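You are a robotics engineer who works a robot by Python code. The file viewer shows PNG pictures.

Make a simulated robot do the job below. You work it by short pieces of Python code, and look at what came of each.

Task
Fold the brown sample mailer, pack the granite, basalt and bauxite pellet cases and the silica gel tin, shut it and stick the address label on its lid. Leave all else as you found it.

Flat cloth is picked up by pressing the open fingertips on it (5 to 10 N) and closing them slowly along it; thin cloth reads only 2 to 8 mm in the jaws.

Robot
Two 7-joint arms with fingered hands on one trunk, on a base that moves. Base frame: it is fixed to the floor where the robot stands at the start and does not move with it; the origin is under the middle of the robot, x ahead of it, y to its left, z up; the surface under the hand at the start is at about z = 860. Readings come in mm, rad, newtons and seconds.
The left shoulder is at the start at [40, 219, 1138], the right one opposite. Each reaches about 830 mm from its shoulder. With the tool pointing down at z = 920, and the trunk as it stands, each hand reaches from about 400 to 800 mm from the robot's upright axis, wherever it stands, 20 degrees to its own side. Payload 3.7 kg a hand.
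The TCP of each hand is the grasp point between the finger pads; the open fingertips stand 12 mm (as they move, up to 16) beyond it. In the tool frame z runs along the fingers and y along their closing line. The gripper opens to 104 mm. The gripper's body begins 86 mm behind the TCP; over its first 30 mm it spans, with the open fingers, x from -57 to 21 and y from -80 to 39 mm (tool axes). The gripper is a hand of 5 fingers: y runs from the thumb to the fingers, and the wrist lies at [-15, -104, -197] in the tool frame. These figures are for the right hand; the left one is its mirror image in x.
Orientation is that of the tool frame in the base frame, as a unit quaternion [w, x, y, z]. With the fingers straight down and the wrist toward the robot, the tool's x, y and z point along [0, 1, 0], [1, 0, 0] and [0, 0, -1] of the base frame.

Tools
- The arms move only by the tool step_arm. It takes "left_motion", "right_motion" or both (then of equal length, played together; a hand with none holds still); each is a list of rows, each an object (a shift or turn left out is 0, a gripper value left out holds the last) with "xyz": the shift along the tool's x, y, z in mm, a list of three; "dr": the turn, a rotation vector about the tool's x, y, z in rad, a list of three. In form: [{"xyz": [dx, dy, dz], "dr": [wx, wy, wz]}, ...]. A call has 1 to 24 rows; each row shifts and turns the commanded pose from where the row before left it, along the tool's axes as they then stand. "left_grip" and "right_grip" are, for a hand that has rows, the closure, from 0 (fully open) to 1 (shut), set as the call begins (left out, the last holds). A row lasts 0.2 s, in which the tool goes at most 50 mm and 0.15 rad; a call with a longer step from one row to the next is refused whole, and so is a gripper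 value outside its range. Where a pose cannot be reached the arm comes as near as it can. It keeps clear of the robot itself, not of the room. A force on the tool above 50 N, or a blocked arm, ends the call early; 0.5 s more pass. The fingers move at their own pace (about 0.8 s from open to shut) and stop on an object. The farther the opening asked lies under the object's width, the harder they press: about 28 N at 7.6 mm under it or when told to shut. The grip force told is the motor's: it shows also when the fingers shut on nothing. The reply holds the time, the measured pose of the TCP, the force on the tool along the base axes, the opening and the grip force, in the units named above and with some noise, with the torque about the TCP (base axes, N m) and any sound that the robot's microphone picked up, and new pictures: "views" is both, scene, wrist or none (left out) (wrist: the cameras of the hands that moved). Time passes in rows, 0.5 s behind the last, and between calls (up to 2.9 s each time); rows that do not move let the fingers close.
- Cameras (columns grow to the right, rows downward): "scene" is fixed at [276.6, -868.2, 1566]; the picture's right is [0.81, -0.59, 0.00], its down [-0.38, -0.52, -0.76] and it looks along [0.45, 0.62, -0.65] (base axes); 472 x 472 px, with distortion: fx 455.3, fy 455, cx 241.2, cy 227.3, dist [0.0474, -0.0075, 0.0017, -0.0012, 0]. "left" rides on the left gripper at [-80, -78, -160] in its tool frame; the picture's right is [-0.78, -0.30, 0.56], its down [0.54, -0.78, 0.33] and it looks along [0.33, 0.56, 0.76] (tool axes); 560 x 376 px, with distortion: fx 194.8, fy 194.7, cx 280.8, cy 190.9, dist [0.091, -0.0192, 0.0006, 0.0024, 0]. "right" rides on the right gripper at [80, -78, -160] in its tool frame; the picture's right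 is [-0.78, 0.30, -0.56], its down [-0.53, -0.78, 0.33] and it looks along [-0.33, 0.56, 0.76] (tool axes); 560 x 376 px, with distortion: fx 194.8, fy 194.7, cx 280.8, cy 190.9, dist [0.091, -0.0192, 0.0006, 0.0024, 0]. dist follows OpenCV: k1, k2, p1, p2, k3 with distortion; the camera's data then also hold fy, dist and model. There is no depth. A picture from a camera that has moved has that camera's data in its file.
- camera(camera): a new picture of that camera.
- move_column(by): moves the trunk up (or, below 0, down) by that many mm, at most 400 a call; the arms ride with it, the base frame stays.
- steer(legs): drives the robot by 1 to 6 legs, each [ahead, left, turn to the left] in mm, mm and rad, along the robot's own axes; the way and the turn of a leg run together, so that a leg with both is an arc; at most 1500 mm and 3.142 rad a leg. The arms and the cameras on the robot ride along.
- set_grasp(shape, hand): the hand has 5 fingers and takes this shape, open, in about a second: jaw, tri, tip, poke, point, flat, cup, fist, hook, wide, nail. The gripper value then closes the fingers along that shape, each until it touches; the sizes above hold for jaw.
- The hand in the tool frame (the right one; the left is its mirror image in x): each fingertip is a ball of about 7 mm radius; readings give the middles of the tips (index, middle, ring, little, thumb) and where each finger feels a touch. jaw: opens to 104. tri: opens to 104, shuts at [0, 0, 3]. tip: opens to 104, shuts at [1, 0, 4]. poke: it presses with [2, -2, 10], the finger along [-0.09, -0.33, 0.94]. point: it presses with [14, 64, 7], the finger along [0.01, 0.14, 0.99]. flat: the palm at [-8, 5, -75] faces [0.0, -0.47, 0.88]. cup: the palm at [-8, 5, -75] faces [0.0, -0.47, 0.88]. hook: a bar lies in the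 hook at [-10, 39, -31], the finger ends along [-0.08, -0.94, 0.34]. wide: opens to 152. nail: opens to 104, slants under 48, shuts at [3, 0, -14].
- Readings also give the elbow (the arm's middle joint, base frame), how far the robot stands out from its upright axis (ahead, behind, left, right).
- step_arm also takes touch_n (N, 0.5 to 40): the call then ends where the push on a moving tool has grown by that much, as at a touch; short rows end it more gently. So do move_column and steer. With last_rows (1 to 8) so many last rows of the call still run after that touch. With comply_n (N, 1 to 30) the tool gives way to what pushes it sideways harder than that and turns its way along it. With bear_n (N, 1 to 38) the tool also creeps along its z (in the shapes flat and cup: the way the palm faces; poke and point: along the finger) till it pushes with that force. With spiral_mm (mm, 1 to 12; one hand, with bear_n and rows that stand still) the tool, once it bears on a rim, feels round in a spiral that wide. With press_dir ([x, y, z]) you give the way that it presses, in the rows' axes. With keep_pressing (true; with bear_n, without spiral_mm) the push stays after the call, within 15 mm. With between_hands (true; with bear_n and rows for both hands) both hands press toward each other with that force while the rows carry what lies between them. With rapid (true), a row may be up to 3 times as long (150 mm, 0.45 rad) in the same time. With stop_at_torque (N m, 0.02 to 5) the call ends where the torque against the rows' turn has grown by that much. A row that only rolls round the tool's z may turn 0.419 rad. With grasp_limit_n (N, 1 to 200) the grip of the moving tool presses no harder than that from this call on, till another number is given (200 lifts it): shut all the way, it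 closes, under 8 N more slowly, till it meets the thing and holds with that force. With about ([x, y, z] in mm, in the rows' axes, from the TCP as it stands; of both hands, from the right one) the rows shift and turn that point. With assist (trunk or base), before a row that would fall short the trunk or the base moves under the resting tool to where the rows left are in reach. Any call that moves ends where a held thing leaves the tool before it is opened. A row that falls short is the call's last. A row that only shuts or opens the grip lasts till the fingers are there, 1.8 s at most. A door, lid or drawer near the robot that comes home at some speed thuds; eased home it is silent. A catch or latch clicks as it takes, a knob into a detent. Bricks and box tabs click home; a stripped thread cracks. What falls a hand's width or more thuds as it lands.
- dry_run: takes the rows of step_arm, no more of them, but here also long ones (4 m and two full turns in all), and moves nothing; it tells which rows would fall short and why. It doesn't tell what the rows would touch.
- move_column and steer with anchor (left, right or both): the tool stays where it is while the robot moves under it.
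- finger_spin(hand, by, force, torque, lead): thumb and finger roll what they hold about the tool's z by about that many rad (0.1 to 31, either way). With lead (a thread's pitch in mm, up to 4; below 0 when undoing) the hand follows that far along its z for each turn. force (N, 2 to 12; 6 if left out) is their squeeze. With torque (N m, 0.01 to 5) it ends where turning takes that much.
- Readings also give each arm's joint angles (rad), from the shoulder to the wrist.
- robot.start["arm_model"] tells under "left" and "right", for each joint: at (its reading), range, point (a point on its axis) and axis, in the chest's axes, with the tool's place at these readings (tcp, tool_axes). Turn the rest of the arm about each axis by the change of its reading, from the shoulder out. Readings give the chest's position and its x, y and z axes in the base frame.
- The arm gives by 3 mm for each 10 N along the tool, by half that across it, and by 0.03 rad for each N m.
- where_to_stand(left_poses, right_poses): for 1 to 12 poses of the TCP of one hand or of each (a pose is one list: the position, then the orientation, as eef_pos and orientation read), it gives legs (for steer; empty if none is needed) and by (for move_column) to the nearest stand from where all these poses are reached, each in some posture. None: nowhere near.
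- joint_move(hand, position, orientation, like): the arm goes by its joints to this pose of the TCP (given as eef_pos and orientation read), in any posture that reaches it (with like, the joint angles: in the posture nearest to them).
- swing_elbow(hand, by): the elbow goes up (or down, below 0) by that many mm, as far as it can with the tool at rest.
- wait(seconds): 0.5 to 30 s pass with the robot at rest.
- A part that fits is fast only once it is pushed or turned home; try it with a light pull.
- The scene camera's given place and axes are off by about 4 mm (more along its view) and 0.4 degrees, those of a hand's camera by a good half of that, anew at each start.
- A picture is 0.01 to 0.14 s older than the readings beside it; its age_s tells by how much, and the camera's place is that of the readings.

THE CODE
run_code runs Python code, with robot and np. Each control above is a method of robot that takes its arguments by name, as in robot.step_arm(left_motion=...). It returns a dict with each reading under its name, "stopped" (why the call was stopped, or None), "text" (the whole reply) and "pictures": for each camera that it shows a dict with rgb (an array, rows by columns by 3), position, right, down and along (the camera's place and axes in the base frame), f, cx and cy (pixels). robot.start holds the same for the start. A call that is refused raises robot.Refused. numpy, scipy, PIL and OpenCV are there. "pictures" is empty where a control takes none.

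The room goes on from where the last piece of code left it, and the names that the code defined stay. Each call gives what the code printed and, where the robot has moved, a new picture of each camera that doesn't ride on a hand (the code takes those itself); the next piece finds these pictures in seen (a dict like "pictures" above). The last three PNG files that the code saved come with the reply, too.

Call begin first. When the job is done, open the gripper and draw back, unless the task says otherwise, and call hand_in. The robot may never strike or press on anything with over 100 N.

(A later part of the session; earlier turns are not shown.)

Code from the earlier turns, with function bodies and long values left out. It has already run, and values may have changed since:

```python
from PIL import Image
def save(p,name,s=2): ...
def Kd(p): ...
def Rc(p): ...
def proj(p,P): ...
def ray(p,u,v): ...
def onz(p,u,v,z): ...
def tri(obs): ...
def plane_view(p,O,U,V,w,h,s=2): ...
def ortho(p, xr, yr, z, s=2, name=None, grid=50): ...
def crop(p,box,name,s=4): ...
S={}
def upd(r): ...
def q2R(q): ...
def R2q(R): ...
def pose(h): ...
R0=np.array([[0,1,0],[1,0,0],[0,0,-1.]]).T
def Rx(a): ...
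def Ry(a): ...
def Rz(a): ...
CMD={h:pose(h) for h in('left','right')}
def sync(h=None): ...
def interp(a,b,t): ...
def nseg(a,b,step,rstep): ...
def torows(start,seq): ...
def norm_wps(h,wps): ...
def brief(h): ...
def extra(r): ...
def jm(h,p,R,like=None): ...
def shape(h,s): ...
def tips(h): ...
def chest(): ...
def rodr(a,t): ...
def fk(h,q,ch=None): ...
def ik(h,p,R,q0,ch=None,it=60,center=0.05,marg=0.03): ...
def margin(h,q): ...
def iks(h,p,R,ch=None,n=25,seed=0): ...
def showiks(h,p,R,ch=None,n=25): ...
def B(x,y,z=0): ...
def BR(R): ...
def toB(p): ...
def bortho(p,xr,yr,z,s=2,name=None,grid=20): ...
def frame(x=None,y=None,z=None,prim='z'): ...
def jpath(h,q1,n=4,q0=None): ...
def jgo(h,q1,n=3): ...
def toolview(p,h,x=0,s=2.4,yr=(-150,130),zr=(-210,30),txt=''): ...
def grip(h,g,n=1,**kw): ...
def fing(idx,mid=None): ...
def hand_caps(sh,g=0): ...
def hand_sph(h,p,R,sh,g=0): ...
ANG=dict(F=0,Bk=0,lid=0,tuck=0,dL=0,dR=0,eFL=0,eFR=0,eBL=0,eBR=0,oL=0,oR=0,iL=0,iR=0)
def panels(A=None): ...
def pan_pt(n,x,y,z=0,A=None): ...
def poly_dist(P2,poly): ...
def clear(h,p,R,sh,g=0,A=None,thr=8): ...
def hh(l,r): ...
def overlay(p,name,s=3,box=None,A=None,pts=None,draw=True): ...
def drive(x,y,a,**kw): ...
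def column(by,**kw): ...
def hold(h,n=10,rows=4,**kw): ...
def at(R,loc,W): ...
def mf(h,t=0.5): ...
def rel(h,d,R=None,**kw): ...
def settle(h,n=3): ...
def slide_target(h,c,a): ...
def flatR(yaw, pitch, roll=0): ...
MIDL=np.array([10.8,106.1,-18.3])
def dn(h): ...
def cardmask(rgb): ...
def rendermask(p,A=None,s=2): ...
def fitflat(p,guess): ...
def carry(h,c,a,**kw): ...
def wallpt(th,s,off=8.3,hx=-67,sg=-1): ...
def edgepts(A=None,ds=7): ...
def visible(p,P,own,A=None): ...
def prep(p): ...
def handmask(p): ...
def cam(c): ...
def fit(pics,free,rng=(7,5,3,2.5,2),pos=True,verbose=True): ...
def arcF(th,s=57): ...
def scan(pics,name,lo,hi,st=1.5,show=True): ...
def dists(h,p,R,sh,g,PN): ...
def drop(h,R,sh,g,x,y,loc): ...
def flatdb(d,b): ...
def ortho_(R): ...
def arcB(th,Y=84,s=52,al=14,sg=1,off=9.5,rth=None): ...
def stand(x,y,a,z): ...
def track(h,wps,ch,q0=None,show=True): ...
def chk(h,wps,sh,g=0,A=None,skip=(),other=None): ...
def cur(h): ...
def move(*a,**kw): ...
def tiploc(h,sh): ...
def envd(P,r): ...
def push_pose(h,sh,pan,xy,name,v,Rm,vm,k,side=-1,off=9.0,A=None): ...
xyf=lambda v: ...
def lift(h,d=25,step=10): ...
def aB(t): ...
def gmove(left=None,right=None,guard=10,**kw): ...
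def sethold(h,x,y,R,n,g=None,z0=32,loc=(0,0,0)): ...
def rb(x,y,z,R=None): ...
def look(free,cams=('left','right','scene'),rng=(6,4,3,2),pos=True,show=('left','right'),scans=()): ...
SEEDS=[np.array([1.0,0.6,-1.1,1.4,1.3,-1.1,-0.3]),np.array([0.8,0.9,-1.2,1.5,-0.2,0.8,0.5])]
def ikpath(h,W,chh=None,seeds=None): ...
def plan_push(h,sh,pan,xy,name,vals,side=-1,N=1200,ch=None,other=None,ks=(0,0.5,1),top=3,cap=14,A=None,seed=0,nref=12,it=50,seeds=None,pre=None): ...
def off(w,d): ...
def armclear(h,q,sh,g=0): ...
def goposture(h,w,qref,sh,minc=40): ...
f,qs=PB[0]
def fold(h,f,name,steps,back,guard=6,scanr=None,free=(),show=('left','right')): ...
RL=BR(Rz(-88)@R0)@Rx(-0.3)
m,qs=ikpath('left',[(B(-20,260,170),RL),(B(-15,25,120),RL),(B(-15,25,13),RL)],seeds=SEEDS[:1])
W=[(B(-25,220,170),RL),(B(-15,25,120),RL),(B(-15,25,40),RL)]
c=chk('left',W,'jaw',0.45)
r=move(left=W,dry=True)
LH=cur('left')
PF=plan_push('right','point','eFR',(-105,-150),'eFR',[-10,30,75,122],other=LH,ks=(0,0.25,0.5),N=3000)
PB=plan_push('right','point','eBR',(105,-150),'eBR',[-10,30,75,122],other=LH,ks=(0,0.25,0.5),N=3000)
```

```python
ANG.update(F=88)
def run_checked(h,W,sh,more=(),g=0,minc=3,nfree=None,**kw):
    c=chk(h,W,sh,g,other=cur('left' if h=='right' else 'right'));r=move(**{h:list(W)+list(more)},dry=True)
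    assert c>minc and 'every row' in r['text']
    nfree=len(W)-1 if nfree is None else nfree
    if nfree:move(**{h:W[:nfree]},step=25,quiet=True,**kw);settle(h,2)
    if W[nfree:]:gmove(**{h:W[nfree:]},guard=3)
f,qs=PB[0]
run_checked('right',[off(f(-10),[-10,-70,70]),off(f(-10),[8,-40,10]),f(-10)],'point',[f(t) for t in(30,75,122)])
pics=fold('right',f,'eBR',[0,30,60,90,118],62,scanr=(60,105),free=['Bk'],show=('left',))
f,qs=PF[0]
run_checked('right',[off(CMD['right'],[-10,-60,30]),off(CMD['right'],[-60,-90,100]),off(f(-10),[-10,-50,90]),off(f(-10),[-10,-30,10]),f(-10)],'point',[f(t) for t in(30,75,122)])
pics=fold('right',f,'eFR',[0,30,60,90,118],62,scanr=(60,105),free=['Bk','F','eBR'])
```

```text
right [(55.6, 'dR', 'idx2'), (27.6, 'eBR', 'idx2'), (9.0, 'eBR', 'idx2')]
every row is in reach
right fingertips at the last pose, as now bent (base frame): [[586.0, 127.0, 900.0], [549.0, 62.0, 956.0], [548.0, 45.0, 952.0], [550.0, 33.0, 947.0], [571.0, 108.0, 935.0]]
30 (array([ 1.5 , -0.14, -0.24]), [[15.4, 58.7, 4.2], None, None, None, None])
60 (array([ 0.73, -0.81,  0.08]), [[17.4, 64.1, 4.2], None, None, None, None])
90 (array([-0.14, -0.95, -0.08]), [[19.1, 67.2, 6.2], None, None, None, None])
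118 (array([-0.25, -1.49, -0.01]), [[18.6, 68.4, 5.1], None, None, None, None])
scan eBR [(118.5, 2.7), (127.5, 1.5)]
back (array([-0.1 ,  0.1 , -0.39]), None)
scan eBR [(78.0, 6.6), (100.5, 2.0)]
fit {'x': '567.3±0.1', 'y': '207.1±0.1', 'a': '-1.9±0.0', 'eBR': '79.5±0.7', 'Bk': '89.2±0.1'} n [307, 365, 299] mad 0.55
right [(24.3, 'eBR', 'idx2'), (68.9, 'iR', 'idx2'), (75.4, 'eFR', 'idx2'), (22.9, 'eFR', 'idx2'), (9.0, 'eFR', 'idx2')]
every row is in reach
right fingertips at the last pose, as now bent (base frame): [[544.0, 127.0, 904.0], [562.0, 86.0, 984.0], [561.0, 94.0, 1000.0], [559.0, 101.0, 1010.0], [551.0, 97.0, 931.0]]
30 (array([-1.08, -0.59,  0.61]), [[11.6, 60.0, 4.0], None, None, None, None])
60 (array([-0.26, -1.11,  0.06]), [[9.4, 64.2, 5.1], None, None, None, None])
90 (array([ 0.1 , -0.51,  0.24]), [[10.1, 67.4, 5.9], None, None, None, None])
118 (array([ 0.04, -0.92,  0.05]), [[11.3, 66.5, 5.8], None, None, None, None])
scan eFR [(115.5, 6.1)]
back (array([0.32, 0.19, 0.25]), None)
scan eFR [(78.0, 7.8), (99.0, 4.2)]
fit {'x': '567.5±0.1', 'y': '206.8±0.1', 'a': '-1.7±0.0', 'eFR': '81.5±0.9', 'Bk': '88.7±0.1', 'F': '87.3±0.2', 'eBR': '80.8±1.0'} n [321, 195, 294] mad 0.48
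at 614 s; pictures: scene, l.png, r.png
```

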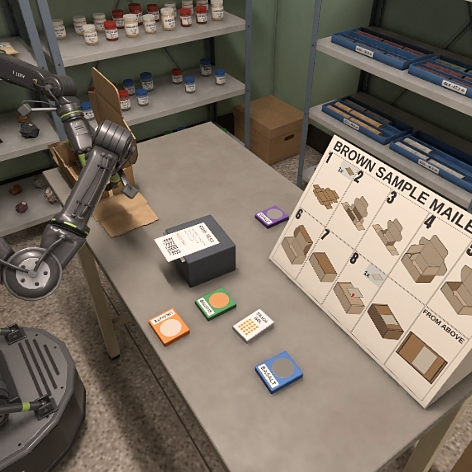

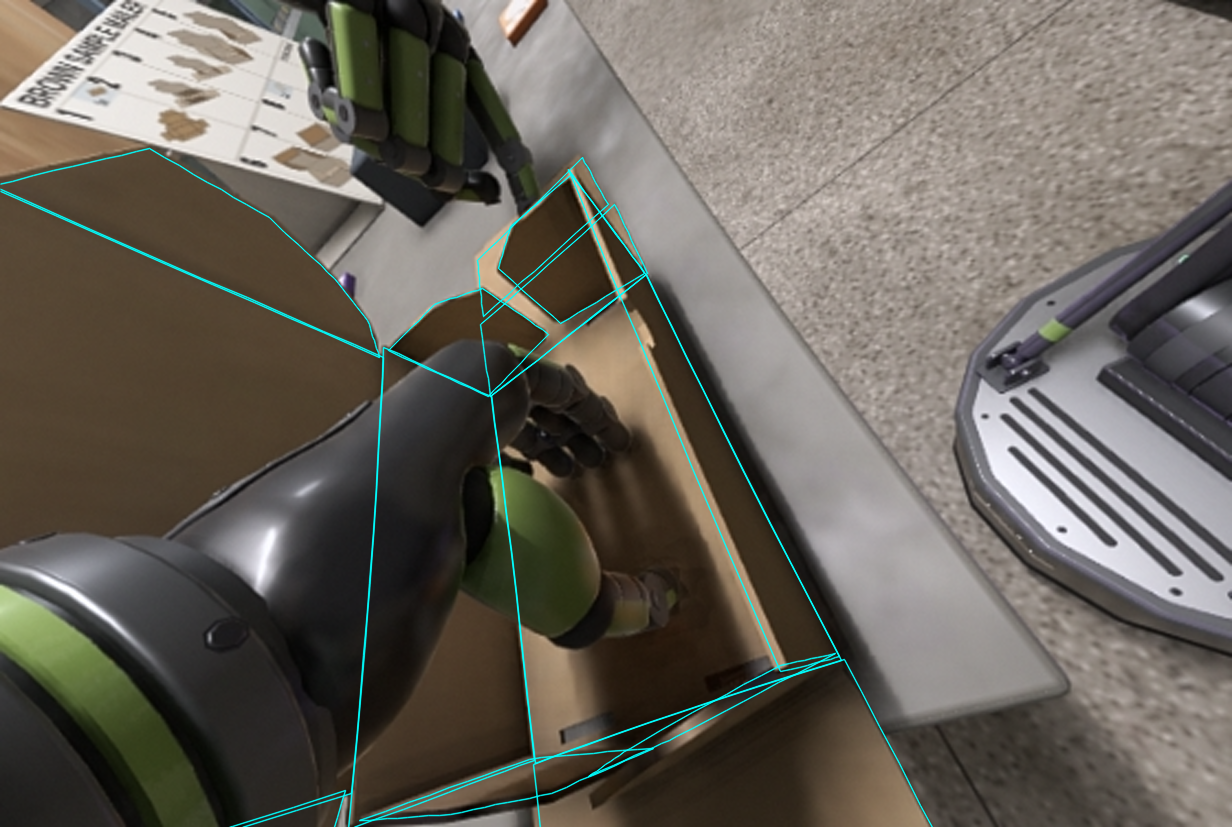

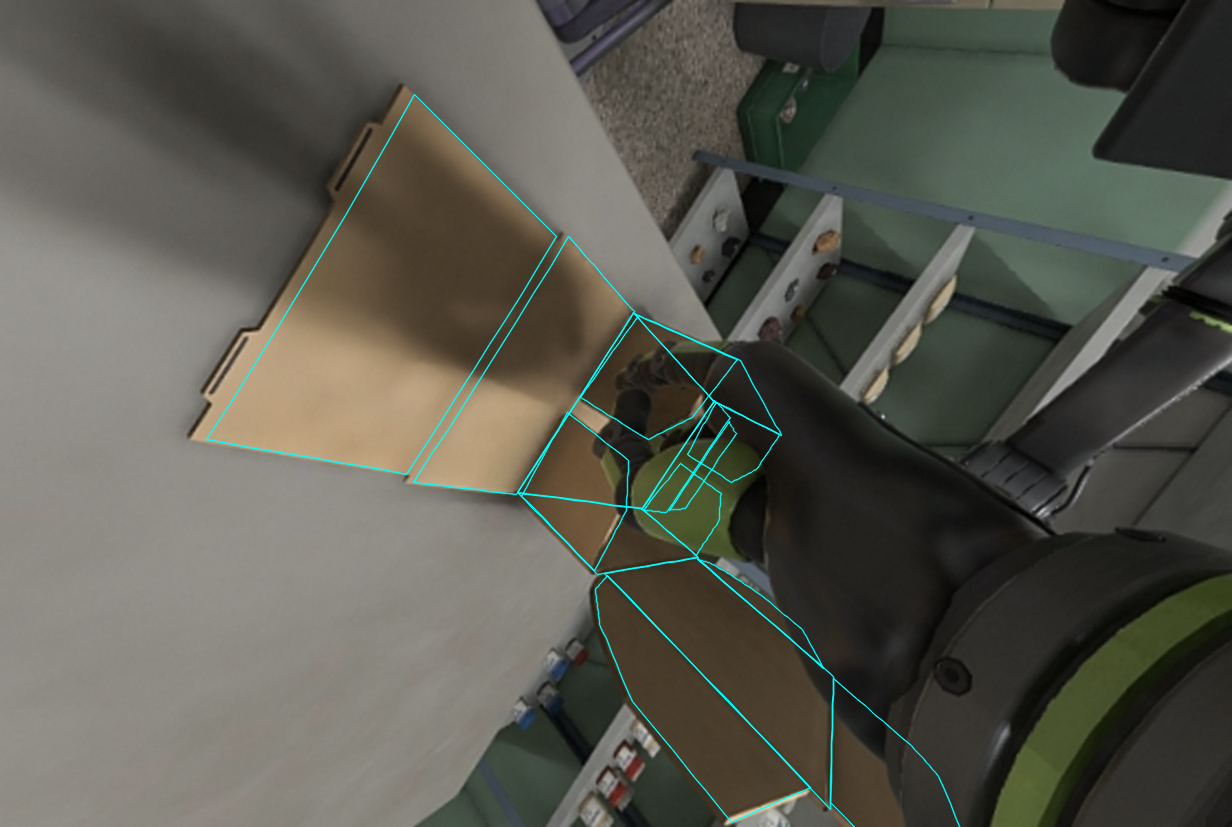

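```python
ANG.update(eFR=81,eBR=80,eFL=82,eBL=81,F=88,Bk=89)
W=[off(CMD['right'],[0,-40,40]),off(CMD['right'],[0,-100,130])];assert chk('right',W,'point')>5;move(right=W,step=25,quiet=True)
lift('left',30)
W=[(B(-18,25,115),None),(B(-20,300,150),None)];assert chk('left',W,'jaw',0.45)>8;move(left=W,quiet=True)
shape('right','jaw');shape('left','flat');grip('left',0)
RR=BR(Rz(88)@R0)@Rx(-0.3)
run_checked('right',[(B(-25,-200,150),RR),(B(-15,-35,120),RR),(B(-15,-35,40),RR)],'jaw',g=0.55,nfree=3,rg=0.55)
sethold('right',-15,-35,RR,24)
pics=look(['Bk','F','eFL','eBL','oL','iL'],show=('left',))
def sideflat(sd,o,i=None,pitch=8,s=58,X=0):
    n='L' if sd>0 else 'R';h='left' if sd>0 else 'right';R=BR(flatR(-90*sd,pitch))
    P=pan_pt('o'+n,X,sd*(102.5+s),-9.2,{'o'+n:o}) if i is None else pan_pt('i'+n,X,sd*(183+s),-9.2,{'o'+n:o,'i'+n:i})
    return at(R,tiploc(h,'flat'),P)
seq=[(-14,None,-5,58),(0,None,-5,58),(20,None,0,58),(45,None,5,58),(70,None,8,58),(90,None,10,58),(91,5,12,15),(91,20,18,42),(91,50,28,50),(91,80,40,50),(91,110,52,50)]
RH=cur('right')
for o,i,pt,s in seq:
    w=sideflat(1,o,i,pt,s);print(o,i,clear('left',*w,'flat',A={'oL':max(o,0),'iL':i or 0},thr=10),hh((*w,'flat',0),RH))
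print(ikpath('left',[sideflat(1,*x) for x in seq],seeds=[np.array(S['left_joint angles'])]),S['left_joint angles'])
```

```text
right [(23.9, 'eFR', 'idx2'), (64.5, 'eFR', 'idx2')]
  !! off left [  2.1   1.6 -12.3]
left [(26.1, 'lid', 'palm'), (28.7, 'tuck', 'palm')]
['stops so far: 1, the hardest at 52 N'] [[6.3, 58.6, 2.2], [-10.4, 54.7, 5.8], [-26.5, 51.3, 2.0], [-43.0, 49.0, -16.5], [0.5, -56.7, 1.8]]
['stops so far: 1, the hardest at 52 N'] [[-10.9, 93.6, -21.9], [11.5, 103.7, -17.6], [32.5, 93.7, -20.5], [53.3, 71.2, -30.5], [-45.7, 52.4, -45.1]]
right [(42.5, 'dR', 'lit1'), (25.8, 'tuck', 'palm'), (24.4, 'lid', 'palm')]
every row is in reach
right fingertips at the last pose, as now bent (base frame): [[550.0, 233.0, 900.0], [566.0, 232.0, 898.0], [583.0, 231.0, 902.0], [598.0, 226.0, 921.0], [548.0, 114.0, 899.0]]
  STOP: stopped in row 8 (right hand): the force on the tool changed by as much as was asked; the commanded pose now lies on the row's line, as far along as the tool got
['right_touch: [[10.8, 31.5, 12.2], [-8.0, 28.3, 12.4], -, -, [3.5, -36.3, 11.8]]', "right joints allow a turn about the tool's z of: [1.92, -2.443]", 'stops so far: 1, the hardest at 52 N'] R p=[552.7 173.6 875. ] err=[0. 0. 0.] rerr=0.0 F=[-1.8, -1.1, 23.2] gap=48.0 gf=0.2 [-0.88, -0.69, 18.85]
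[[-18.0, -3.0, 9.0], [-2.0, -4.0, 10.0], [15.0, -3.0, 13.0], [30.0, -3.0, 26.0], [-15.0, -67.0, 10.0]]
fit {'x': '566.3±0.1', 'y': '203.9±0.1', 'a': '-1.8±0.0', 'Bk': '88.3±0.1', 'F': '86.3±0.2', 'eFL': '83.7±0.9', 'eBL': '84.0±1.4', 'oL': '1.3±1.0', 'iL': '-5.1±2.2'} n [430, 292, 407] mad 0.47
-14 None {} (140, 'mid2', 'mid1')
0 None {'oL': ('mid2', 1.4), 'iL': ('mid1', -0.1)} (140, 'mid2', 'mid1')
20 None {'oL': ('mid2', 1.4), 'iL': ('mid1', 5.7)} (135, 'mid2', 'mid0')
45 None {'oL': ('mid2', 1.4)} (121, 'mid2', 'mid0')
70 None {'oL': ('mid2', 1.2)} (101, 'mid2', 'mid0')
90 None {'eFL': ('mid2', 2.3), 'eBL': ('mid2', 0.6), 'oL': ('mid2', 1.1)} (82, 'mid2', 'mid0')
91 5 {'iL': ('mid2', 1.1)} (88, 'mid2', 'mid0')
91 20 {'iL': ('mid2', 1.1)} (84, 'mid2', 'palm')
91 50 {'iL': ('mid2', 1.0)} (56, 'mid2', 'palm')
91 80 {'iL': ('mid2', 0.9)} (34, 'mid2', 'mid0')
91 110 {'iL': ('mid2', 0.9)} (21, 'mid2', 'mid0')
(np.float64(0.2708917824886045), [array([ 0.87,  0.48, -1.22,  0.31, -0.45,  1.71,  0.96]), array([ 0.86,  0.56, -1.19,  0.47, -0.47,  1.64,  1.01]), array([ 0.87,  0.72, -1.19,  0.78, -0.51,  1.48,  1.14]), array([ 0.91,  0.82, -1.21,  1.01, -0.57,  1.36,  1.28]), array([ 0.95,  0.87, -1.22,  1.15, -0.62,  1.26,  1.39]), array([ 0.98,  0.87, -1.23,  1.24, -0.66,  1.2 ,  1.46]), array([ 1.06,  0.92, -1.24,  1.34, -0.69,  1.19,  1.59]), array([ 1.19,  0.94, -1.29,  1.45, -0.79,  1.16,  1.77]), array([ 1.34,  0.9 , -1.38,  1.54, -0.96,  1.13,  1.99]), array([ 1.46,  0.82, -1.49,  1.59, -1.14,  1.16,  2.2 ]), array([ 1.55,  0.73, -1.58,  1.61, -1.29,  1.23,  2.36])]) [1.595, 1.075, -1.456, 1.456, -0.969, 1.459, 1.958]
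at 636 s; pictures: scene, l.png
```

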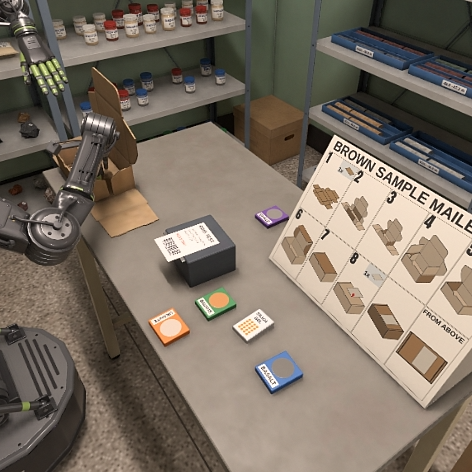

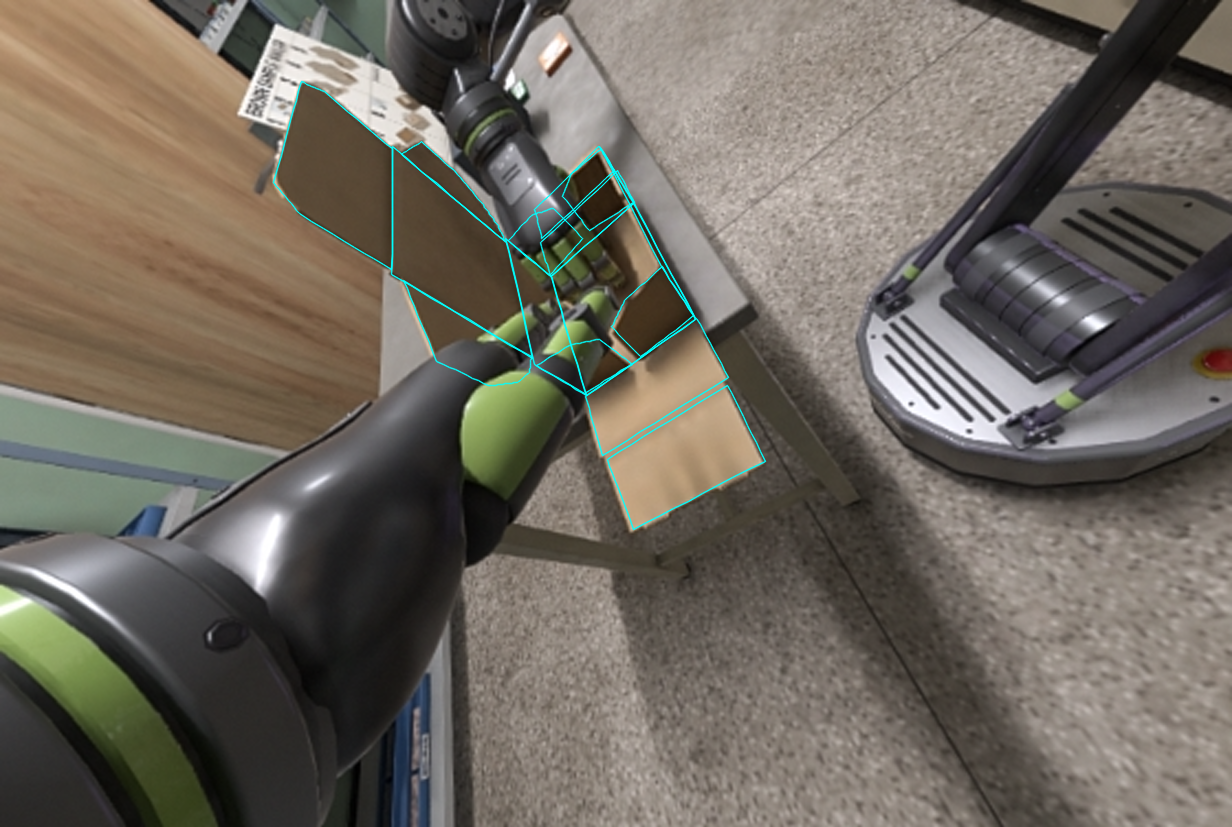

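```python
def sideflat(sd,o,i=None,pitch=8,s=58,X=0,yaw=90):
    n='L' if sd>0 else 'R';h='left' if sd>0 else 'right';R=BR(flatR(-yaw*sd,pitch))
    P=pan_pt('o'+n,X,sd*(102.5+s),-9.2,{'o'+n:o}) if i is None else pan_pt('i'+n,X,sd*(183+s),-9.2,{'o'+n:o,'i'+n:i})
    return at(R,tiploc(h,'flat'),P)
ANG.update(oL=0,iL=-5)
w0=sideflat(1,-22,None,-6,58,0,80)
W=[at(BR(flatR(-80,15)),MIDL,B(-140,240,90)),off(w0,[-135,20,0]),w0]
up=[sideflat(1,0,None,-6,58,0,80),sideflat(1,20,None,0,58,0,84),sideflat(1,35,None,3,58,0,88),sideflat(1,50,None,5,58),sideflat(1,70,None,8,58),sideflat(1,80,None,10,58),sideflat(1,89,None,10,58)]
run_checked('left',W,'flat',up)
for w,o in zip(up,(0,20,35,50,70,80,89)):
    gmove(left=[w],guard=8);print(o,mf('left'))
pics=look(['oL','iL','F','Bk'],scans=[('oL',70,95)],rng=(4,3,2))
```

```text
left [(73.2, 'dL', 'ring2'), (28.2, 'iL', 'lit2'), (19.3, 'iL', 'mid0')]
every row is in reach
left fingertips at the last pose, as now bent (base frame): [[547.0, 328.0, 922.0], [570.0, 315.0, 922.0], [591.0, 325.0, 922.0], [614.0, 348.0, 918.0], [521.0, 374.0, 922.0]]
0 (array([-0.01, -0.1 , -0.19]), [None, [10.0, 99.7, -38.9], None, None, None])
20 (array([-0.36, -0.13, -1.8 ]), [None, [7.9, 109.4, -23.4], None, None, None])
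35 (array([ 0.21,  1.01, -1.84]), [None, [7.3, 113.4, -18.4], None, None, None])
50 (array([ 0.06,  1.15, -1.65]), [None, [10.2, 116.5, -20.5], None, None, None])
70 (array([-0.07,  1.26, -0.97]), [None, [7.3, 112.5, -17.2], None, None, None])
80 (array([-0.12,  1.26, -0.15]), [None, [11.8, 120.4, -28.3], None, None, None])
89 (array([-0.68,  1.37,  3.89]), [None, [8.4, 117.2, -23.5], None, None, None])
scan oL [(88.0, 12.5), (70.0, 6.0)]
fit {'x': '566.9±0.1', 'y': '203.2±0.1', 'a': '-2.0±0.0', 'oL': '88.9±0.6', 'iL': '-10.0±1.6', 'F': '84.3±0.1', 'Bk': '86.8±0.1'} n [219, 312, 407] mad 0.45
at 660 s; pictures: scene, l.png, r.png
```

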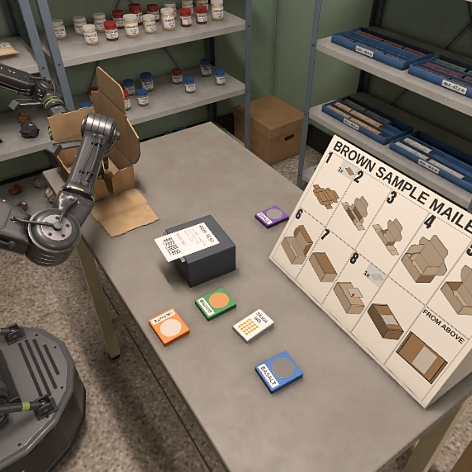

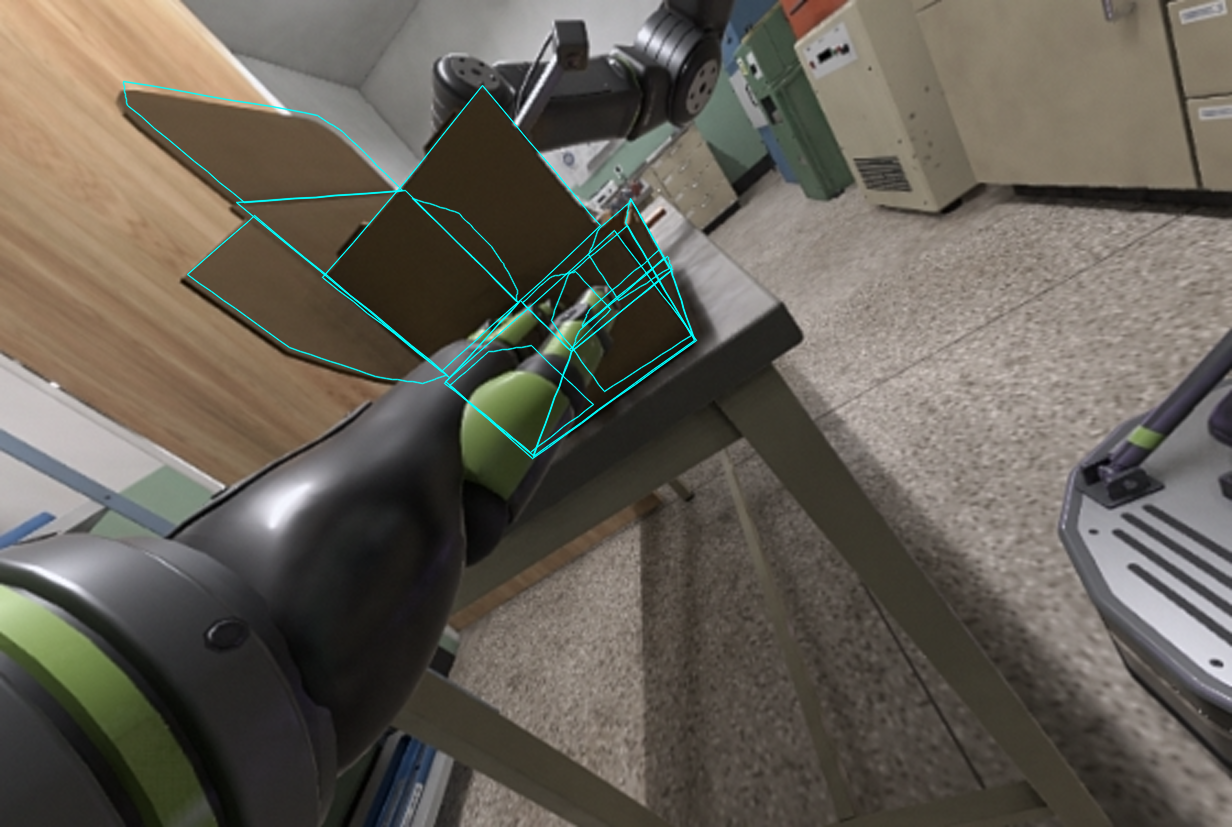

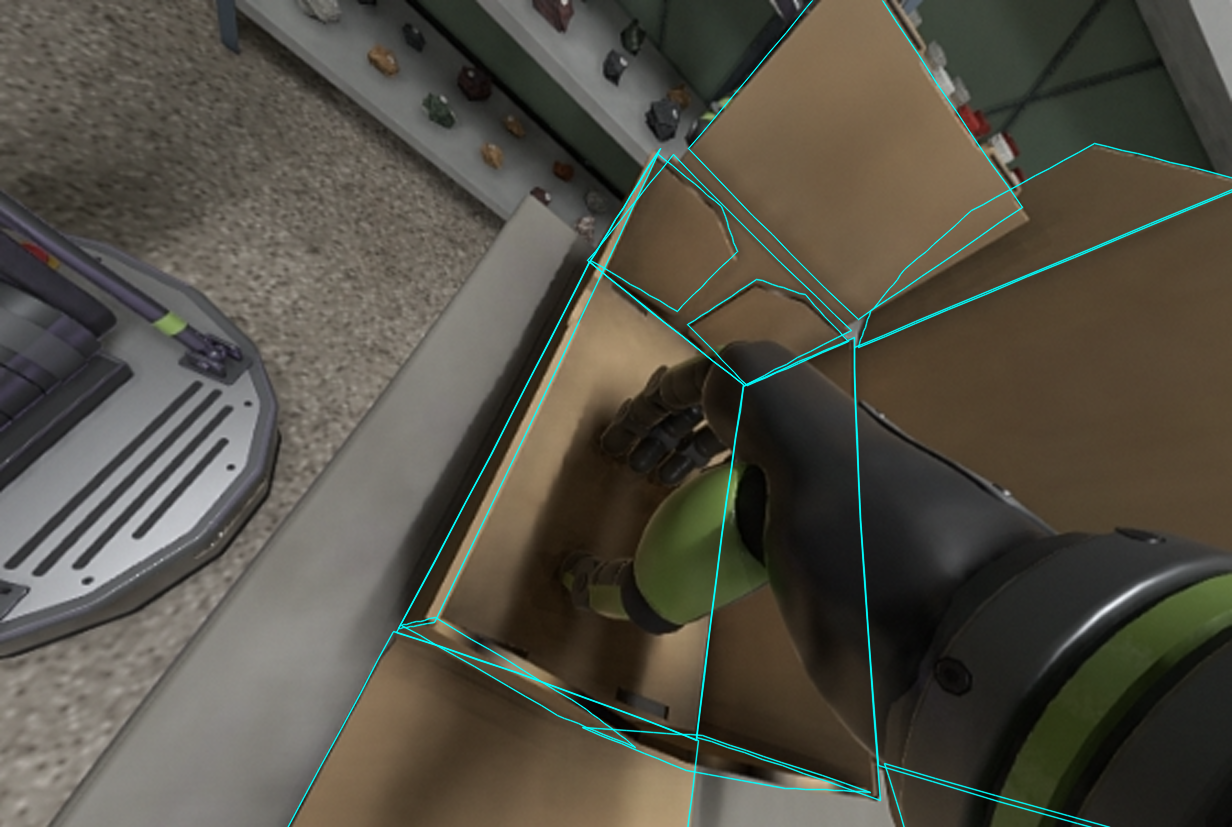

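```python
print(mf('left',1),toB(tips('left'))[1])
seq=[(89,None,11,68),(89,0,12,8),(90,3,13,25),(90,12,16,42),(90,30,22,50),(90,50,28,50)]
for x in seq:
    gmove(left=[sideflat(1,*x)],guard=8,step=5);print(x,mf('left'))
ANG['iL']=45
pics=look(['oL','iL','F','Bk'],scans=[('iL',20,70)],rng=(4,3,2))
```

```text
(array([-0.48,  1.45,  6.32]), [None, [8.5, 115.4, -21.4], None, None, None]) [ -0.18 115.23  69.4 ]
(89, None, 11, 68) (array([-1.19,  1.13,  5.37]), [None, [10.1, 111.7, -14.6], None, None, None])
(89, 0, 12, 8) (array([ 0.03,  0.34, -0.04]), [None, [8.7, 116.6, -22.9], None, None, None])
(90, 3, 13, 25) (array([ 0.35,  0.58, -0.18]), [None, [5.8, 113.7, -18.3], None, None, None])
(90, 12, 16, 42) (array([-0.17,  0.42,  0.51]), [None, [7.7, 115.3, -20.2], None, None, None])
(90, 30, 22, 50) (array([ 0.17,  1.6 , -0.02]), [None, [11.3, 107.4, -12.8], None, None, None])
(90, 50, 28, 50) (array([0.35, 1.72, 0.53]), [None, [11.0, 110.2, -15.7], None, None, None])
scan iL [(47.0, 7.3), (66.5, 3.8), (30.5, 2.5)]
fit {'x': '566.7±0.1', 'y': '204.0±0.1', 'a': '-1.9±0.0', 'oL': '91.7±0.3', 'iL': '44.6±0.5', 'F': '84.7±0.1', 'Bk': '85.8±0.1'} n [327, 325, 417] mad 0.49
at 673 s; pictures: scene, l.png, r.png
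```

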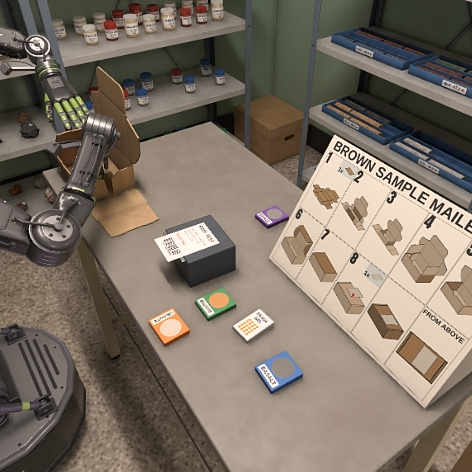

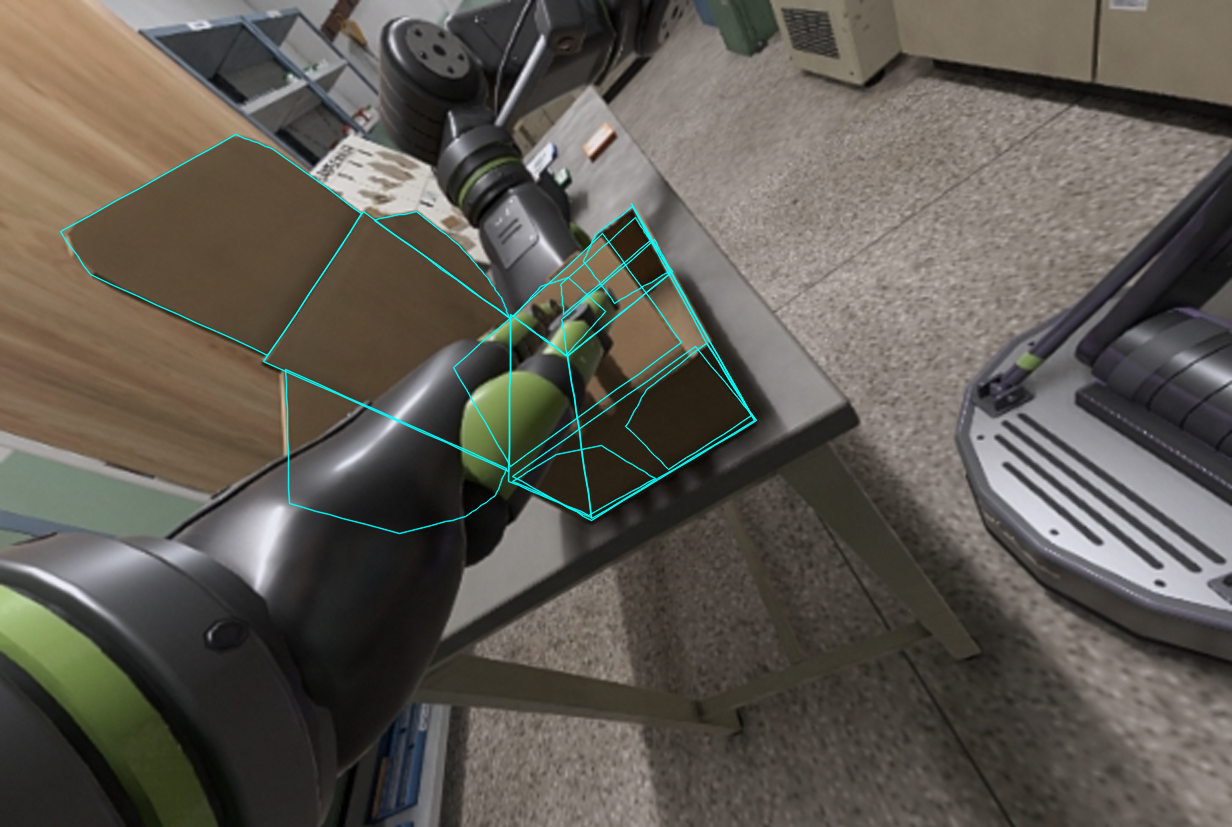

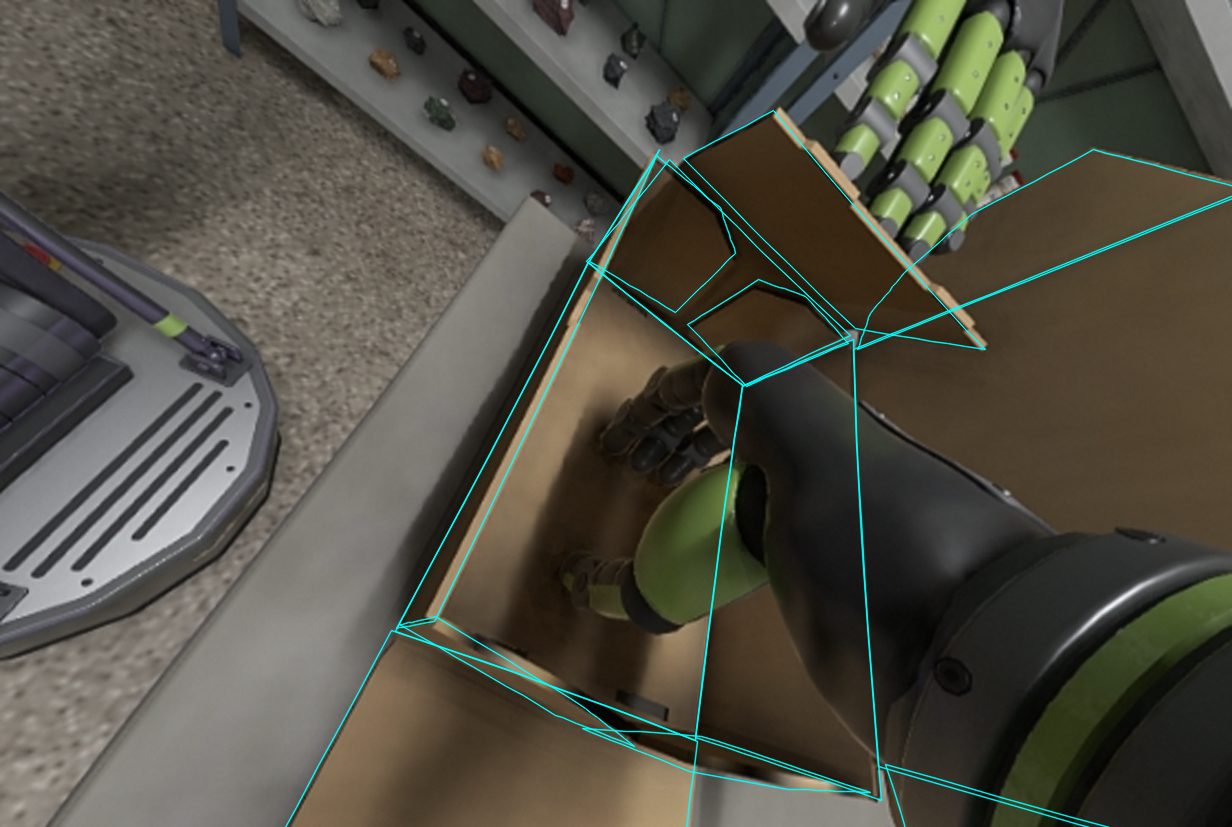

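```python
seq=[(91,65,34,50),(91,80,40,50),(91,95,46,50),(90,110,52,50),(90,120,55,48)]
for x in seq:
    gmove(left=[sideflat(1,*x)],guard=8,step=5);print(x,mf('left'))
pics=look(['oL','iL','F','Bk'],scans=[('iL',90,130)],rng=(4,3,2),show=('right',))
Image.open('r.png').save('r0.png')
gmove(left=[sideflat(1,*x) for x in[(90,100,46,50),(88,75,40,50),(80,50,32,50),(68,35,25,50),(52,25,20,50)]],guard=8);print(mf('left'))
ANG.update(oL=60,iL=55)
pics=look(['oL','iL','F','Bk'],scans=[('oL',45,80),('iL',20,90)],rng=(4,3,2))
```

```text
(91, 65, 34, 50) (array([0.57, 0.37, 1.59]), [None, [11.4, 107.8, -13.6], None, None, None])
(91, 80, 40, 50) (array([0.39, 0.29, 1.81]), [None, [10.5, 107.1, -13.3], None, None, None])
(91, 95, 46, 50) (array([0.19, 0.2 , 1.85]), [None, [10.7, 107.0, -14.4], None, None, None])
(90, 110, 52, 50) (array([-0.01, -0.78,  1.63]), [None, [9.9, 107.1, -14.5], None, None, None])
(90, 120, 55, 48) (array([-0.53, -1.33,  1.21]), [None, [11.0, 105.2, -13.3], None, None, None])
scan iL [(115.5, 6.1)]
fit {'x': '566.9±0.1', 'y': '203.9±0.1', 'a': '-1.8±0.0', 'oL': '92.2±0.4', 'iL': '111.4±1.0', 'F': '85.3±0.1', 'Bk': '85.8±0.1'} n [263, 203, 410] mad 0.49
(array([ 0.42, -0.14, -0.29]), None)
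scan oL [(78.0, 15.3), (63.0, 13.6)]
scan iL [(59.0, 9.8), (87.5, 5.5), (81.5, 5.3)]
fit {'x': '566.5±0.1', 'y': '203.6±0.1', 'a': '-2.0±0.0', 'oL': '72.0±0.6', 'iL': '65.9±0.7', 'F': '85.4±0.1', 'Bk': '85.9±0.1'} n [307, 349, 433] mad 0.49
at 686 s; pictures: scene, r0.png, l.png, r.png
```

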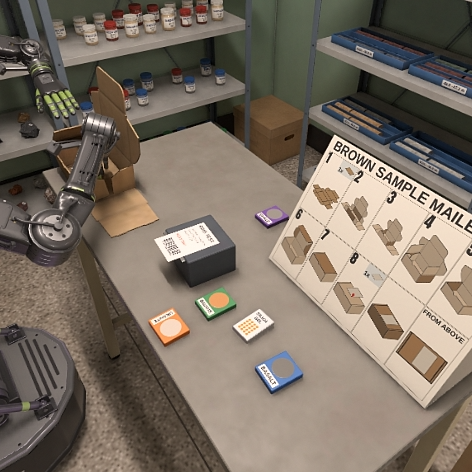

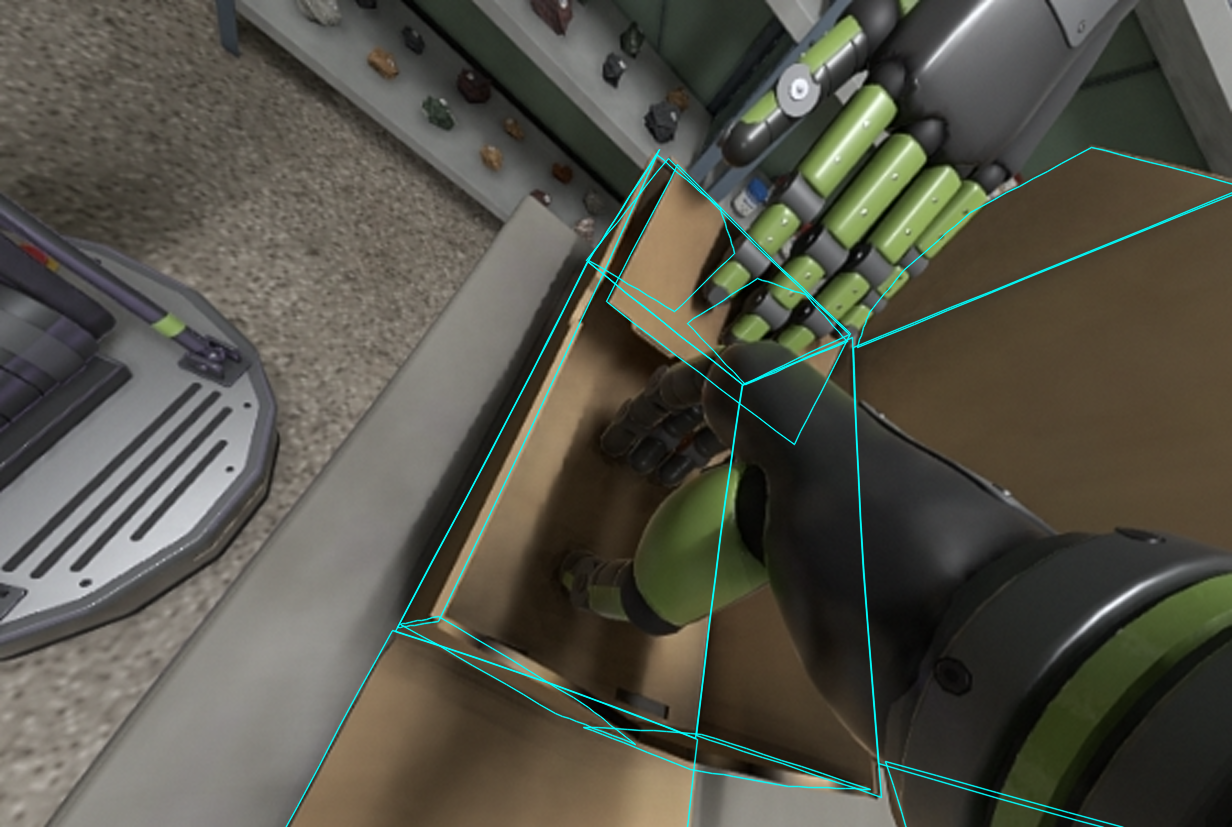

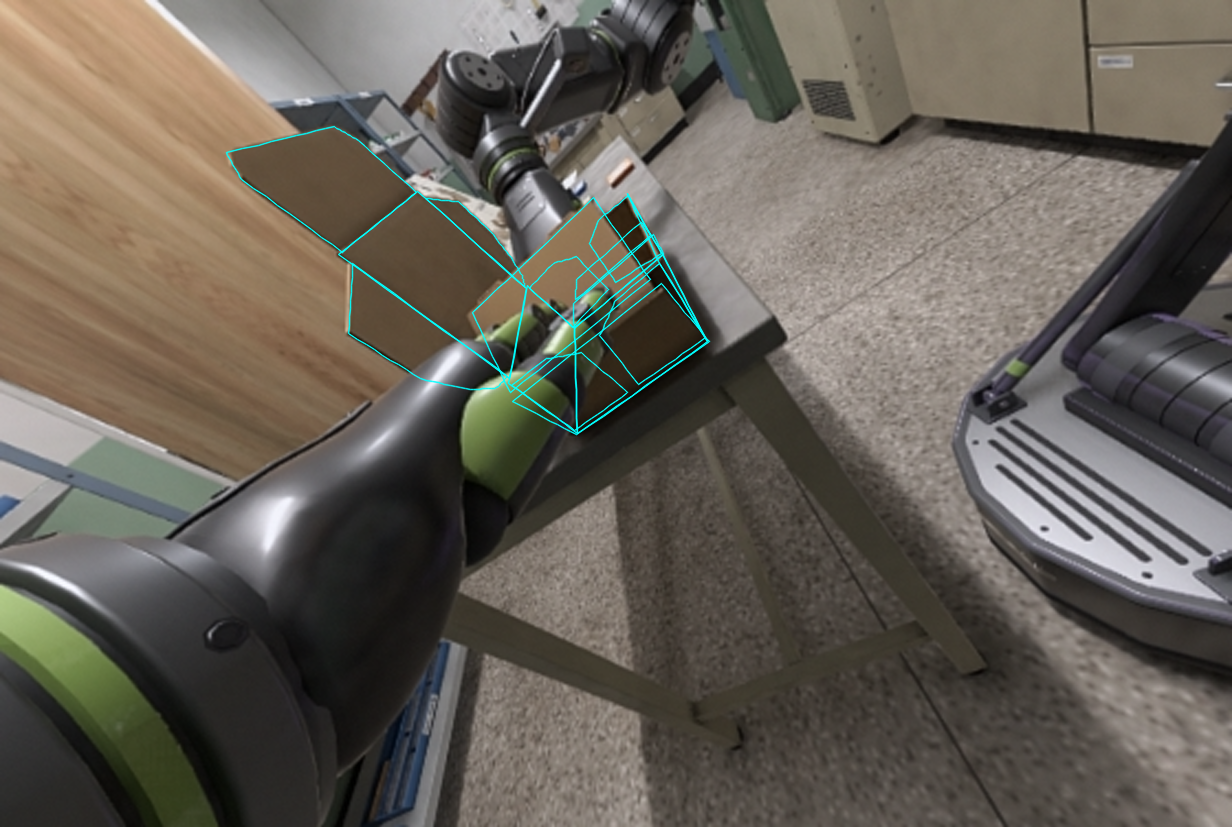

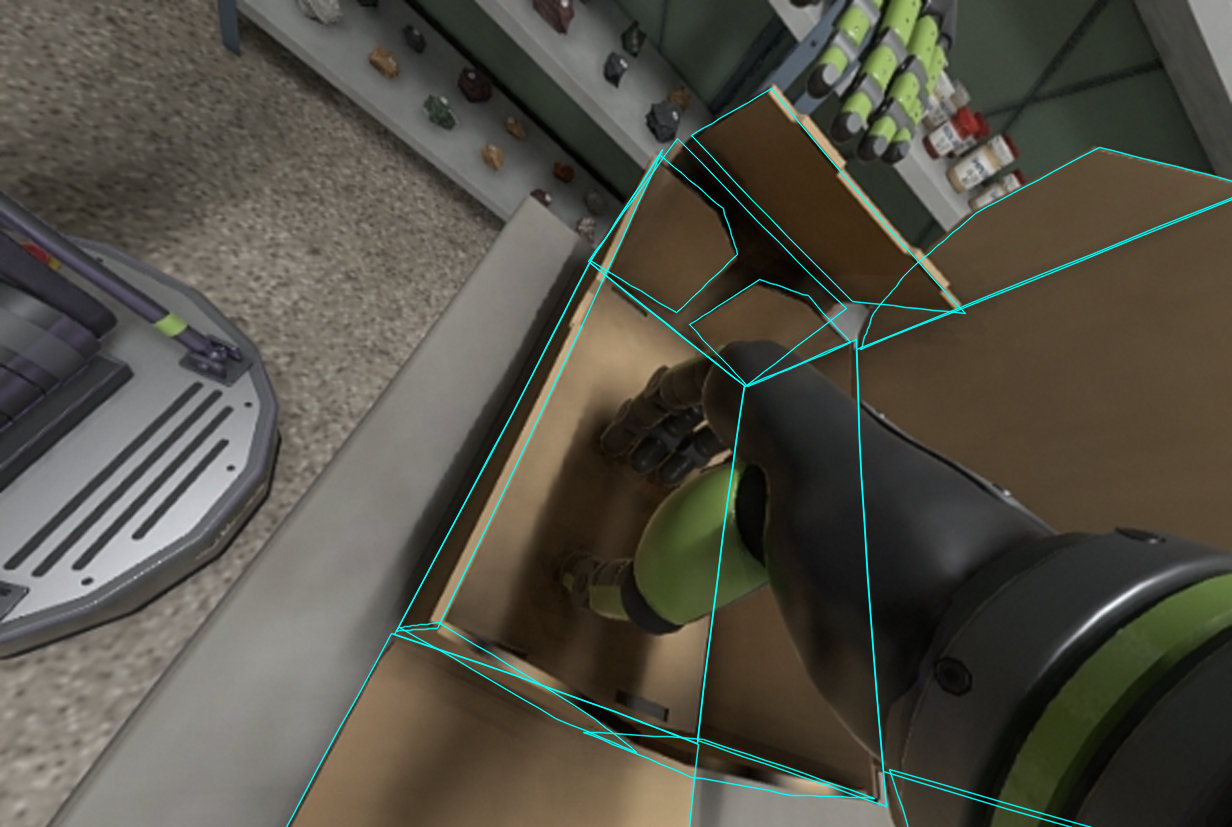

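```python
def roll(sd,be,o=90,s=None,zT=None,X=-12,dth=0):
    n='L' if sd>0 else 'R';A={'o'+n:o,'i'+n:be}
    s=np.interp(be,[90,180],[48,40]) if s is None else s;zT=np.interp(be,[90,180],[42,33]) if zT is None else zT
    T=toB(pan_pt('o'+n,X,sd*(102.5+zT),-8.8-dth,A));Fc=toB(pan_pt('i'+n,X,sd*(183+s),-8.6,A))
    y=Fc-T;d=np.linalg.norm(y);y/=d;x=np.array([sd,0,0.]);R=np.array([x,y,np.cross(x,y)]).T
    g=float(np.clip((118-d)/103,0,1));p=(T+Fc)/2-R[:,2]*3
    return (B(*p),BR(R)),g
RH=cur('right')
for o,be in((72,66),(90,66),(90,90),(90,110),(90,130),(90,150),(90,165),(90,180)):
    w,g=roll(1,be,o);print(o,be,'g%.2f'%g,toB(w[0]).round(),'tilt',np.degrees(np.arccos(-w[1][2,2])).round(),clear('left',*w,'jaw',g,A={'oL':o,'iL':be},thr=8),hh((*w,'jaw',g),RH))
print(ikpath('left',[roll(1,be,o)[0] for o,be in((72,66),(90,66),(90,110),(90,150),(90,180))],seeds=[np.array(S['left_joint angles'])]))
print(ikpath('left',[roll(1,be,o)[0] for o,be in((72,66),(90,66),(90,110),(90,150),(90,180))],seeds=SEEDS[:1]))
```

```text
72 66 g0.34 [-12. 112.  78.] tilt 69.0 {'oL': ('th2', 0.9), 'iL': ('mid2', -0.4)} (81, 'mid2', 'mid0')
90 66 g0.34 [-12.  87.  77.] tilt 51.0 {'eFL': ('th2', -3.1), 'oL': ('th2', 0.9), 'iL': ('mid2', -0.4)} (45, 'mid2', 'mid0')
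90 90 g0.41 [-12.  83.  68.] tilt 37.0 {'eFL': ('th2', -3.2), 'oL': ('th2', 0.8), 'iL': ('mid2', -0.3)} (30, 'mid2', 'mid0')
90 110 g0.49 [-12.  83.  59.] tilt 27.0 {'eFL': ('th2', -3.2), 'oL': ('th2', 0.7), 'iL': ('mid2', -0.3)} (24, 'mid2', 'mid0')
90 130 g0.60 [-12.  85.  50.] tilt 18.0 {'eFL': ('th2', -3.2), 'oL': ('th2', 0.7), 'iL': ('mid2', -0.2)} (26, 'mid2', 'mid0')
90 150 g0.72 [-12.  90.  44.] tilt 10.0 {'eFL': ('th2', -3.2), 'oL': ('th2', 0.7), 'iL': ('idx2', -0.2)} (30, 'mid1', 'mid0')
90 165 g0.82 [-12.  95.  40.] tilt 5.0 {'eFL': ('th2', -3.2), 'oL': ('th2', 0.7), 'iL': ('lit2', -0.7)} (35, 'mid1', 'mid0')
90 180 g0.92 [-12. 100.  38.] tilt 4.0 {'eFL': ('th2', -3.1), 'eBL': ('lit2', 2.6), 'oL': ('th2', 0.8), 'iL': ('lit2', -5.0)} (40, 'mid0', 'mid0')
(np.float64(0.6979768945619669), [array([ 1.01,  0.76, -1.46,  1.19,  0.15,  1.31,  1.06]), array([ 1.15,  0.82, -1.48,  1.39, -0.13,  1.02,  1.28]), array([ 1.39,  0.8 , -1.66,  1.53, -0.55,  0.84,  1.7 ]), array([ 1.54,  0.73, -1.77,  1.58, -0.86,  0.84,  2.03]), array([ 1.55,  0.72, -1.75,  1.58, -1.  ,  0.9 ,  2.14])])
(np.float64(0.4830479130704628), [array([ 0.53,  0.43, -0.33,  1.19,  2.38, -1.48, -1.55]), array([ 0.58,  0.47, -0.37,  1.39,  2.09, -1.37, -1.32]), array([ 0.75,  0.56, -0.6 ,  1.53,  1.8 , -1.33, -1.05]), array([ 0.92,  0.59, -0.81,  1.58,  1.64, -1.36, -0.88]), array([ 0.99,  0.61, -0.91,  1.58,  1.61, -1.36, -0.84])])
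at 686 s; pictures: none, as the robot has not moved
```

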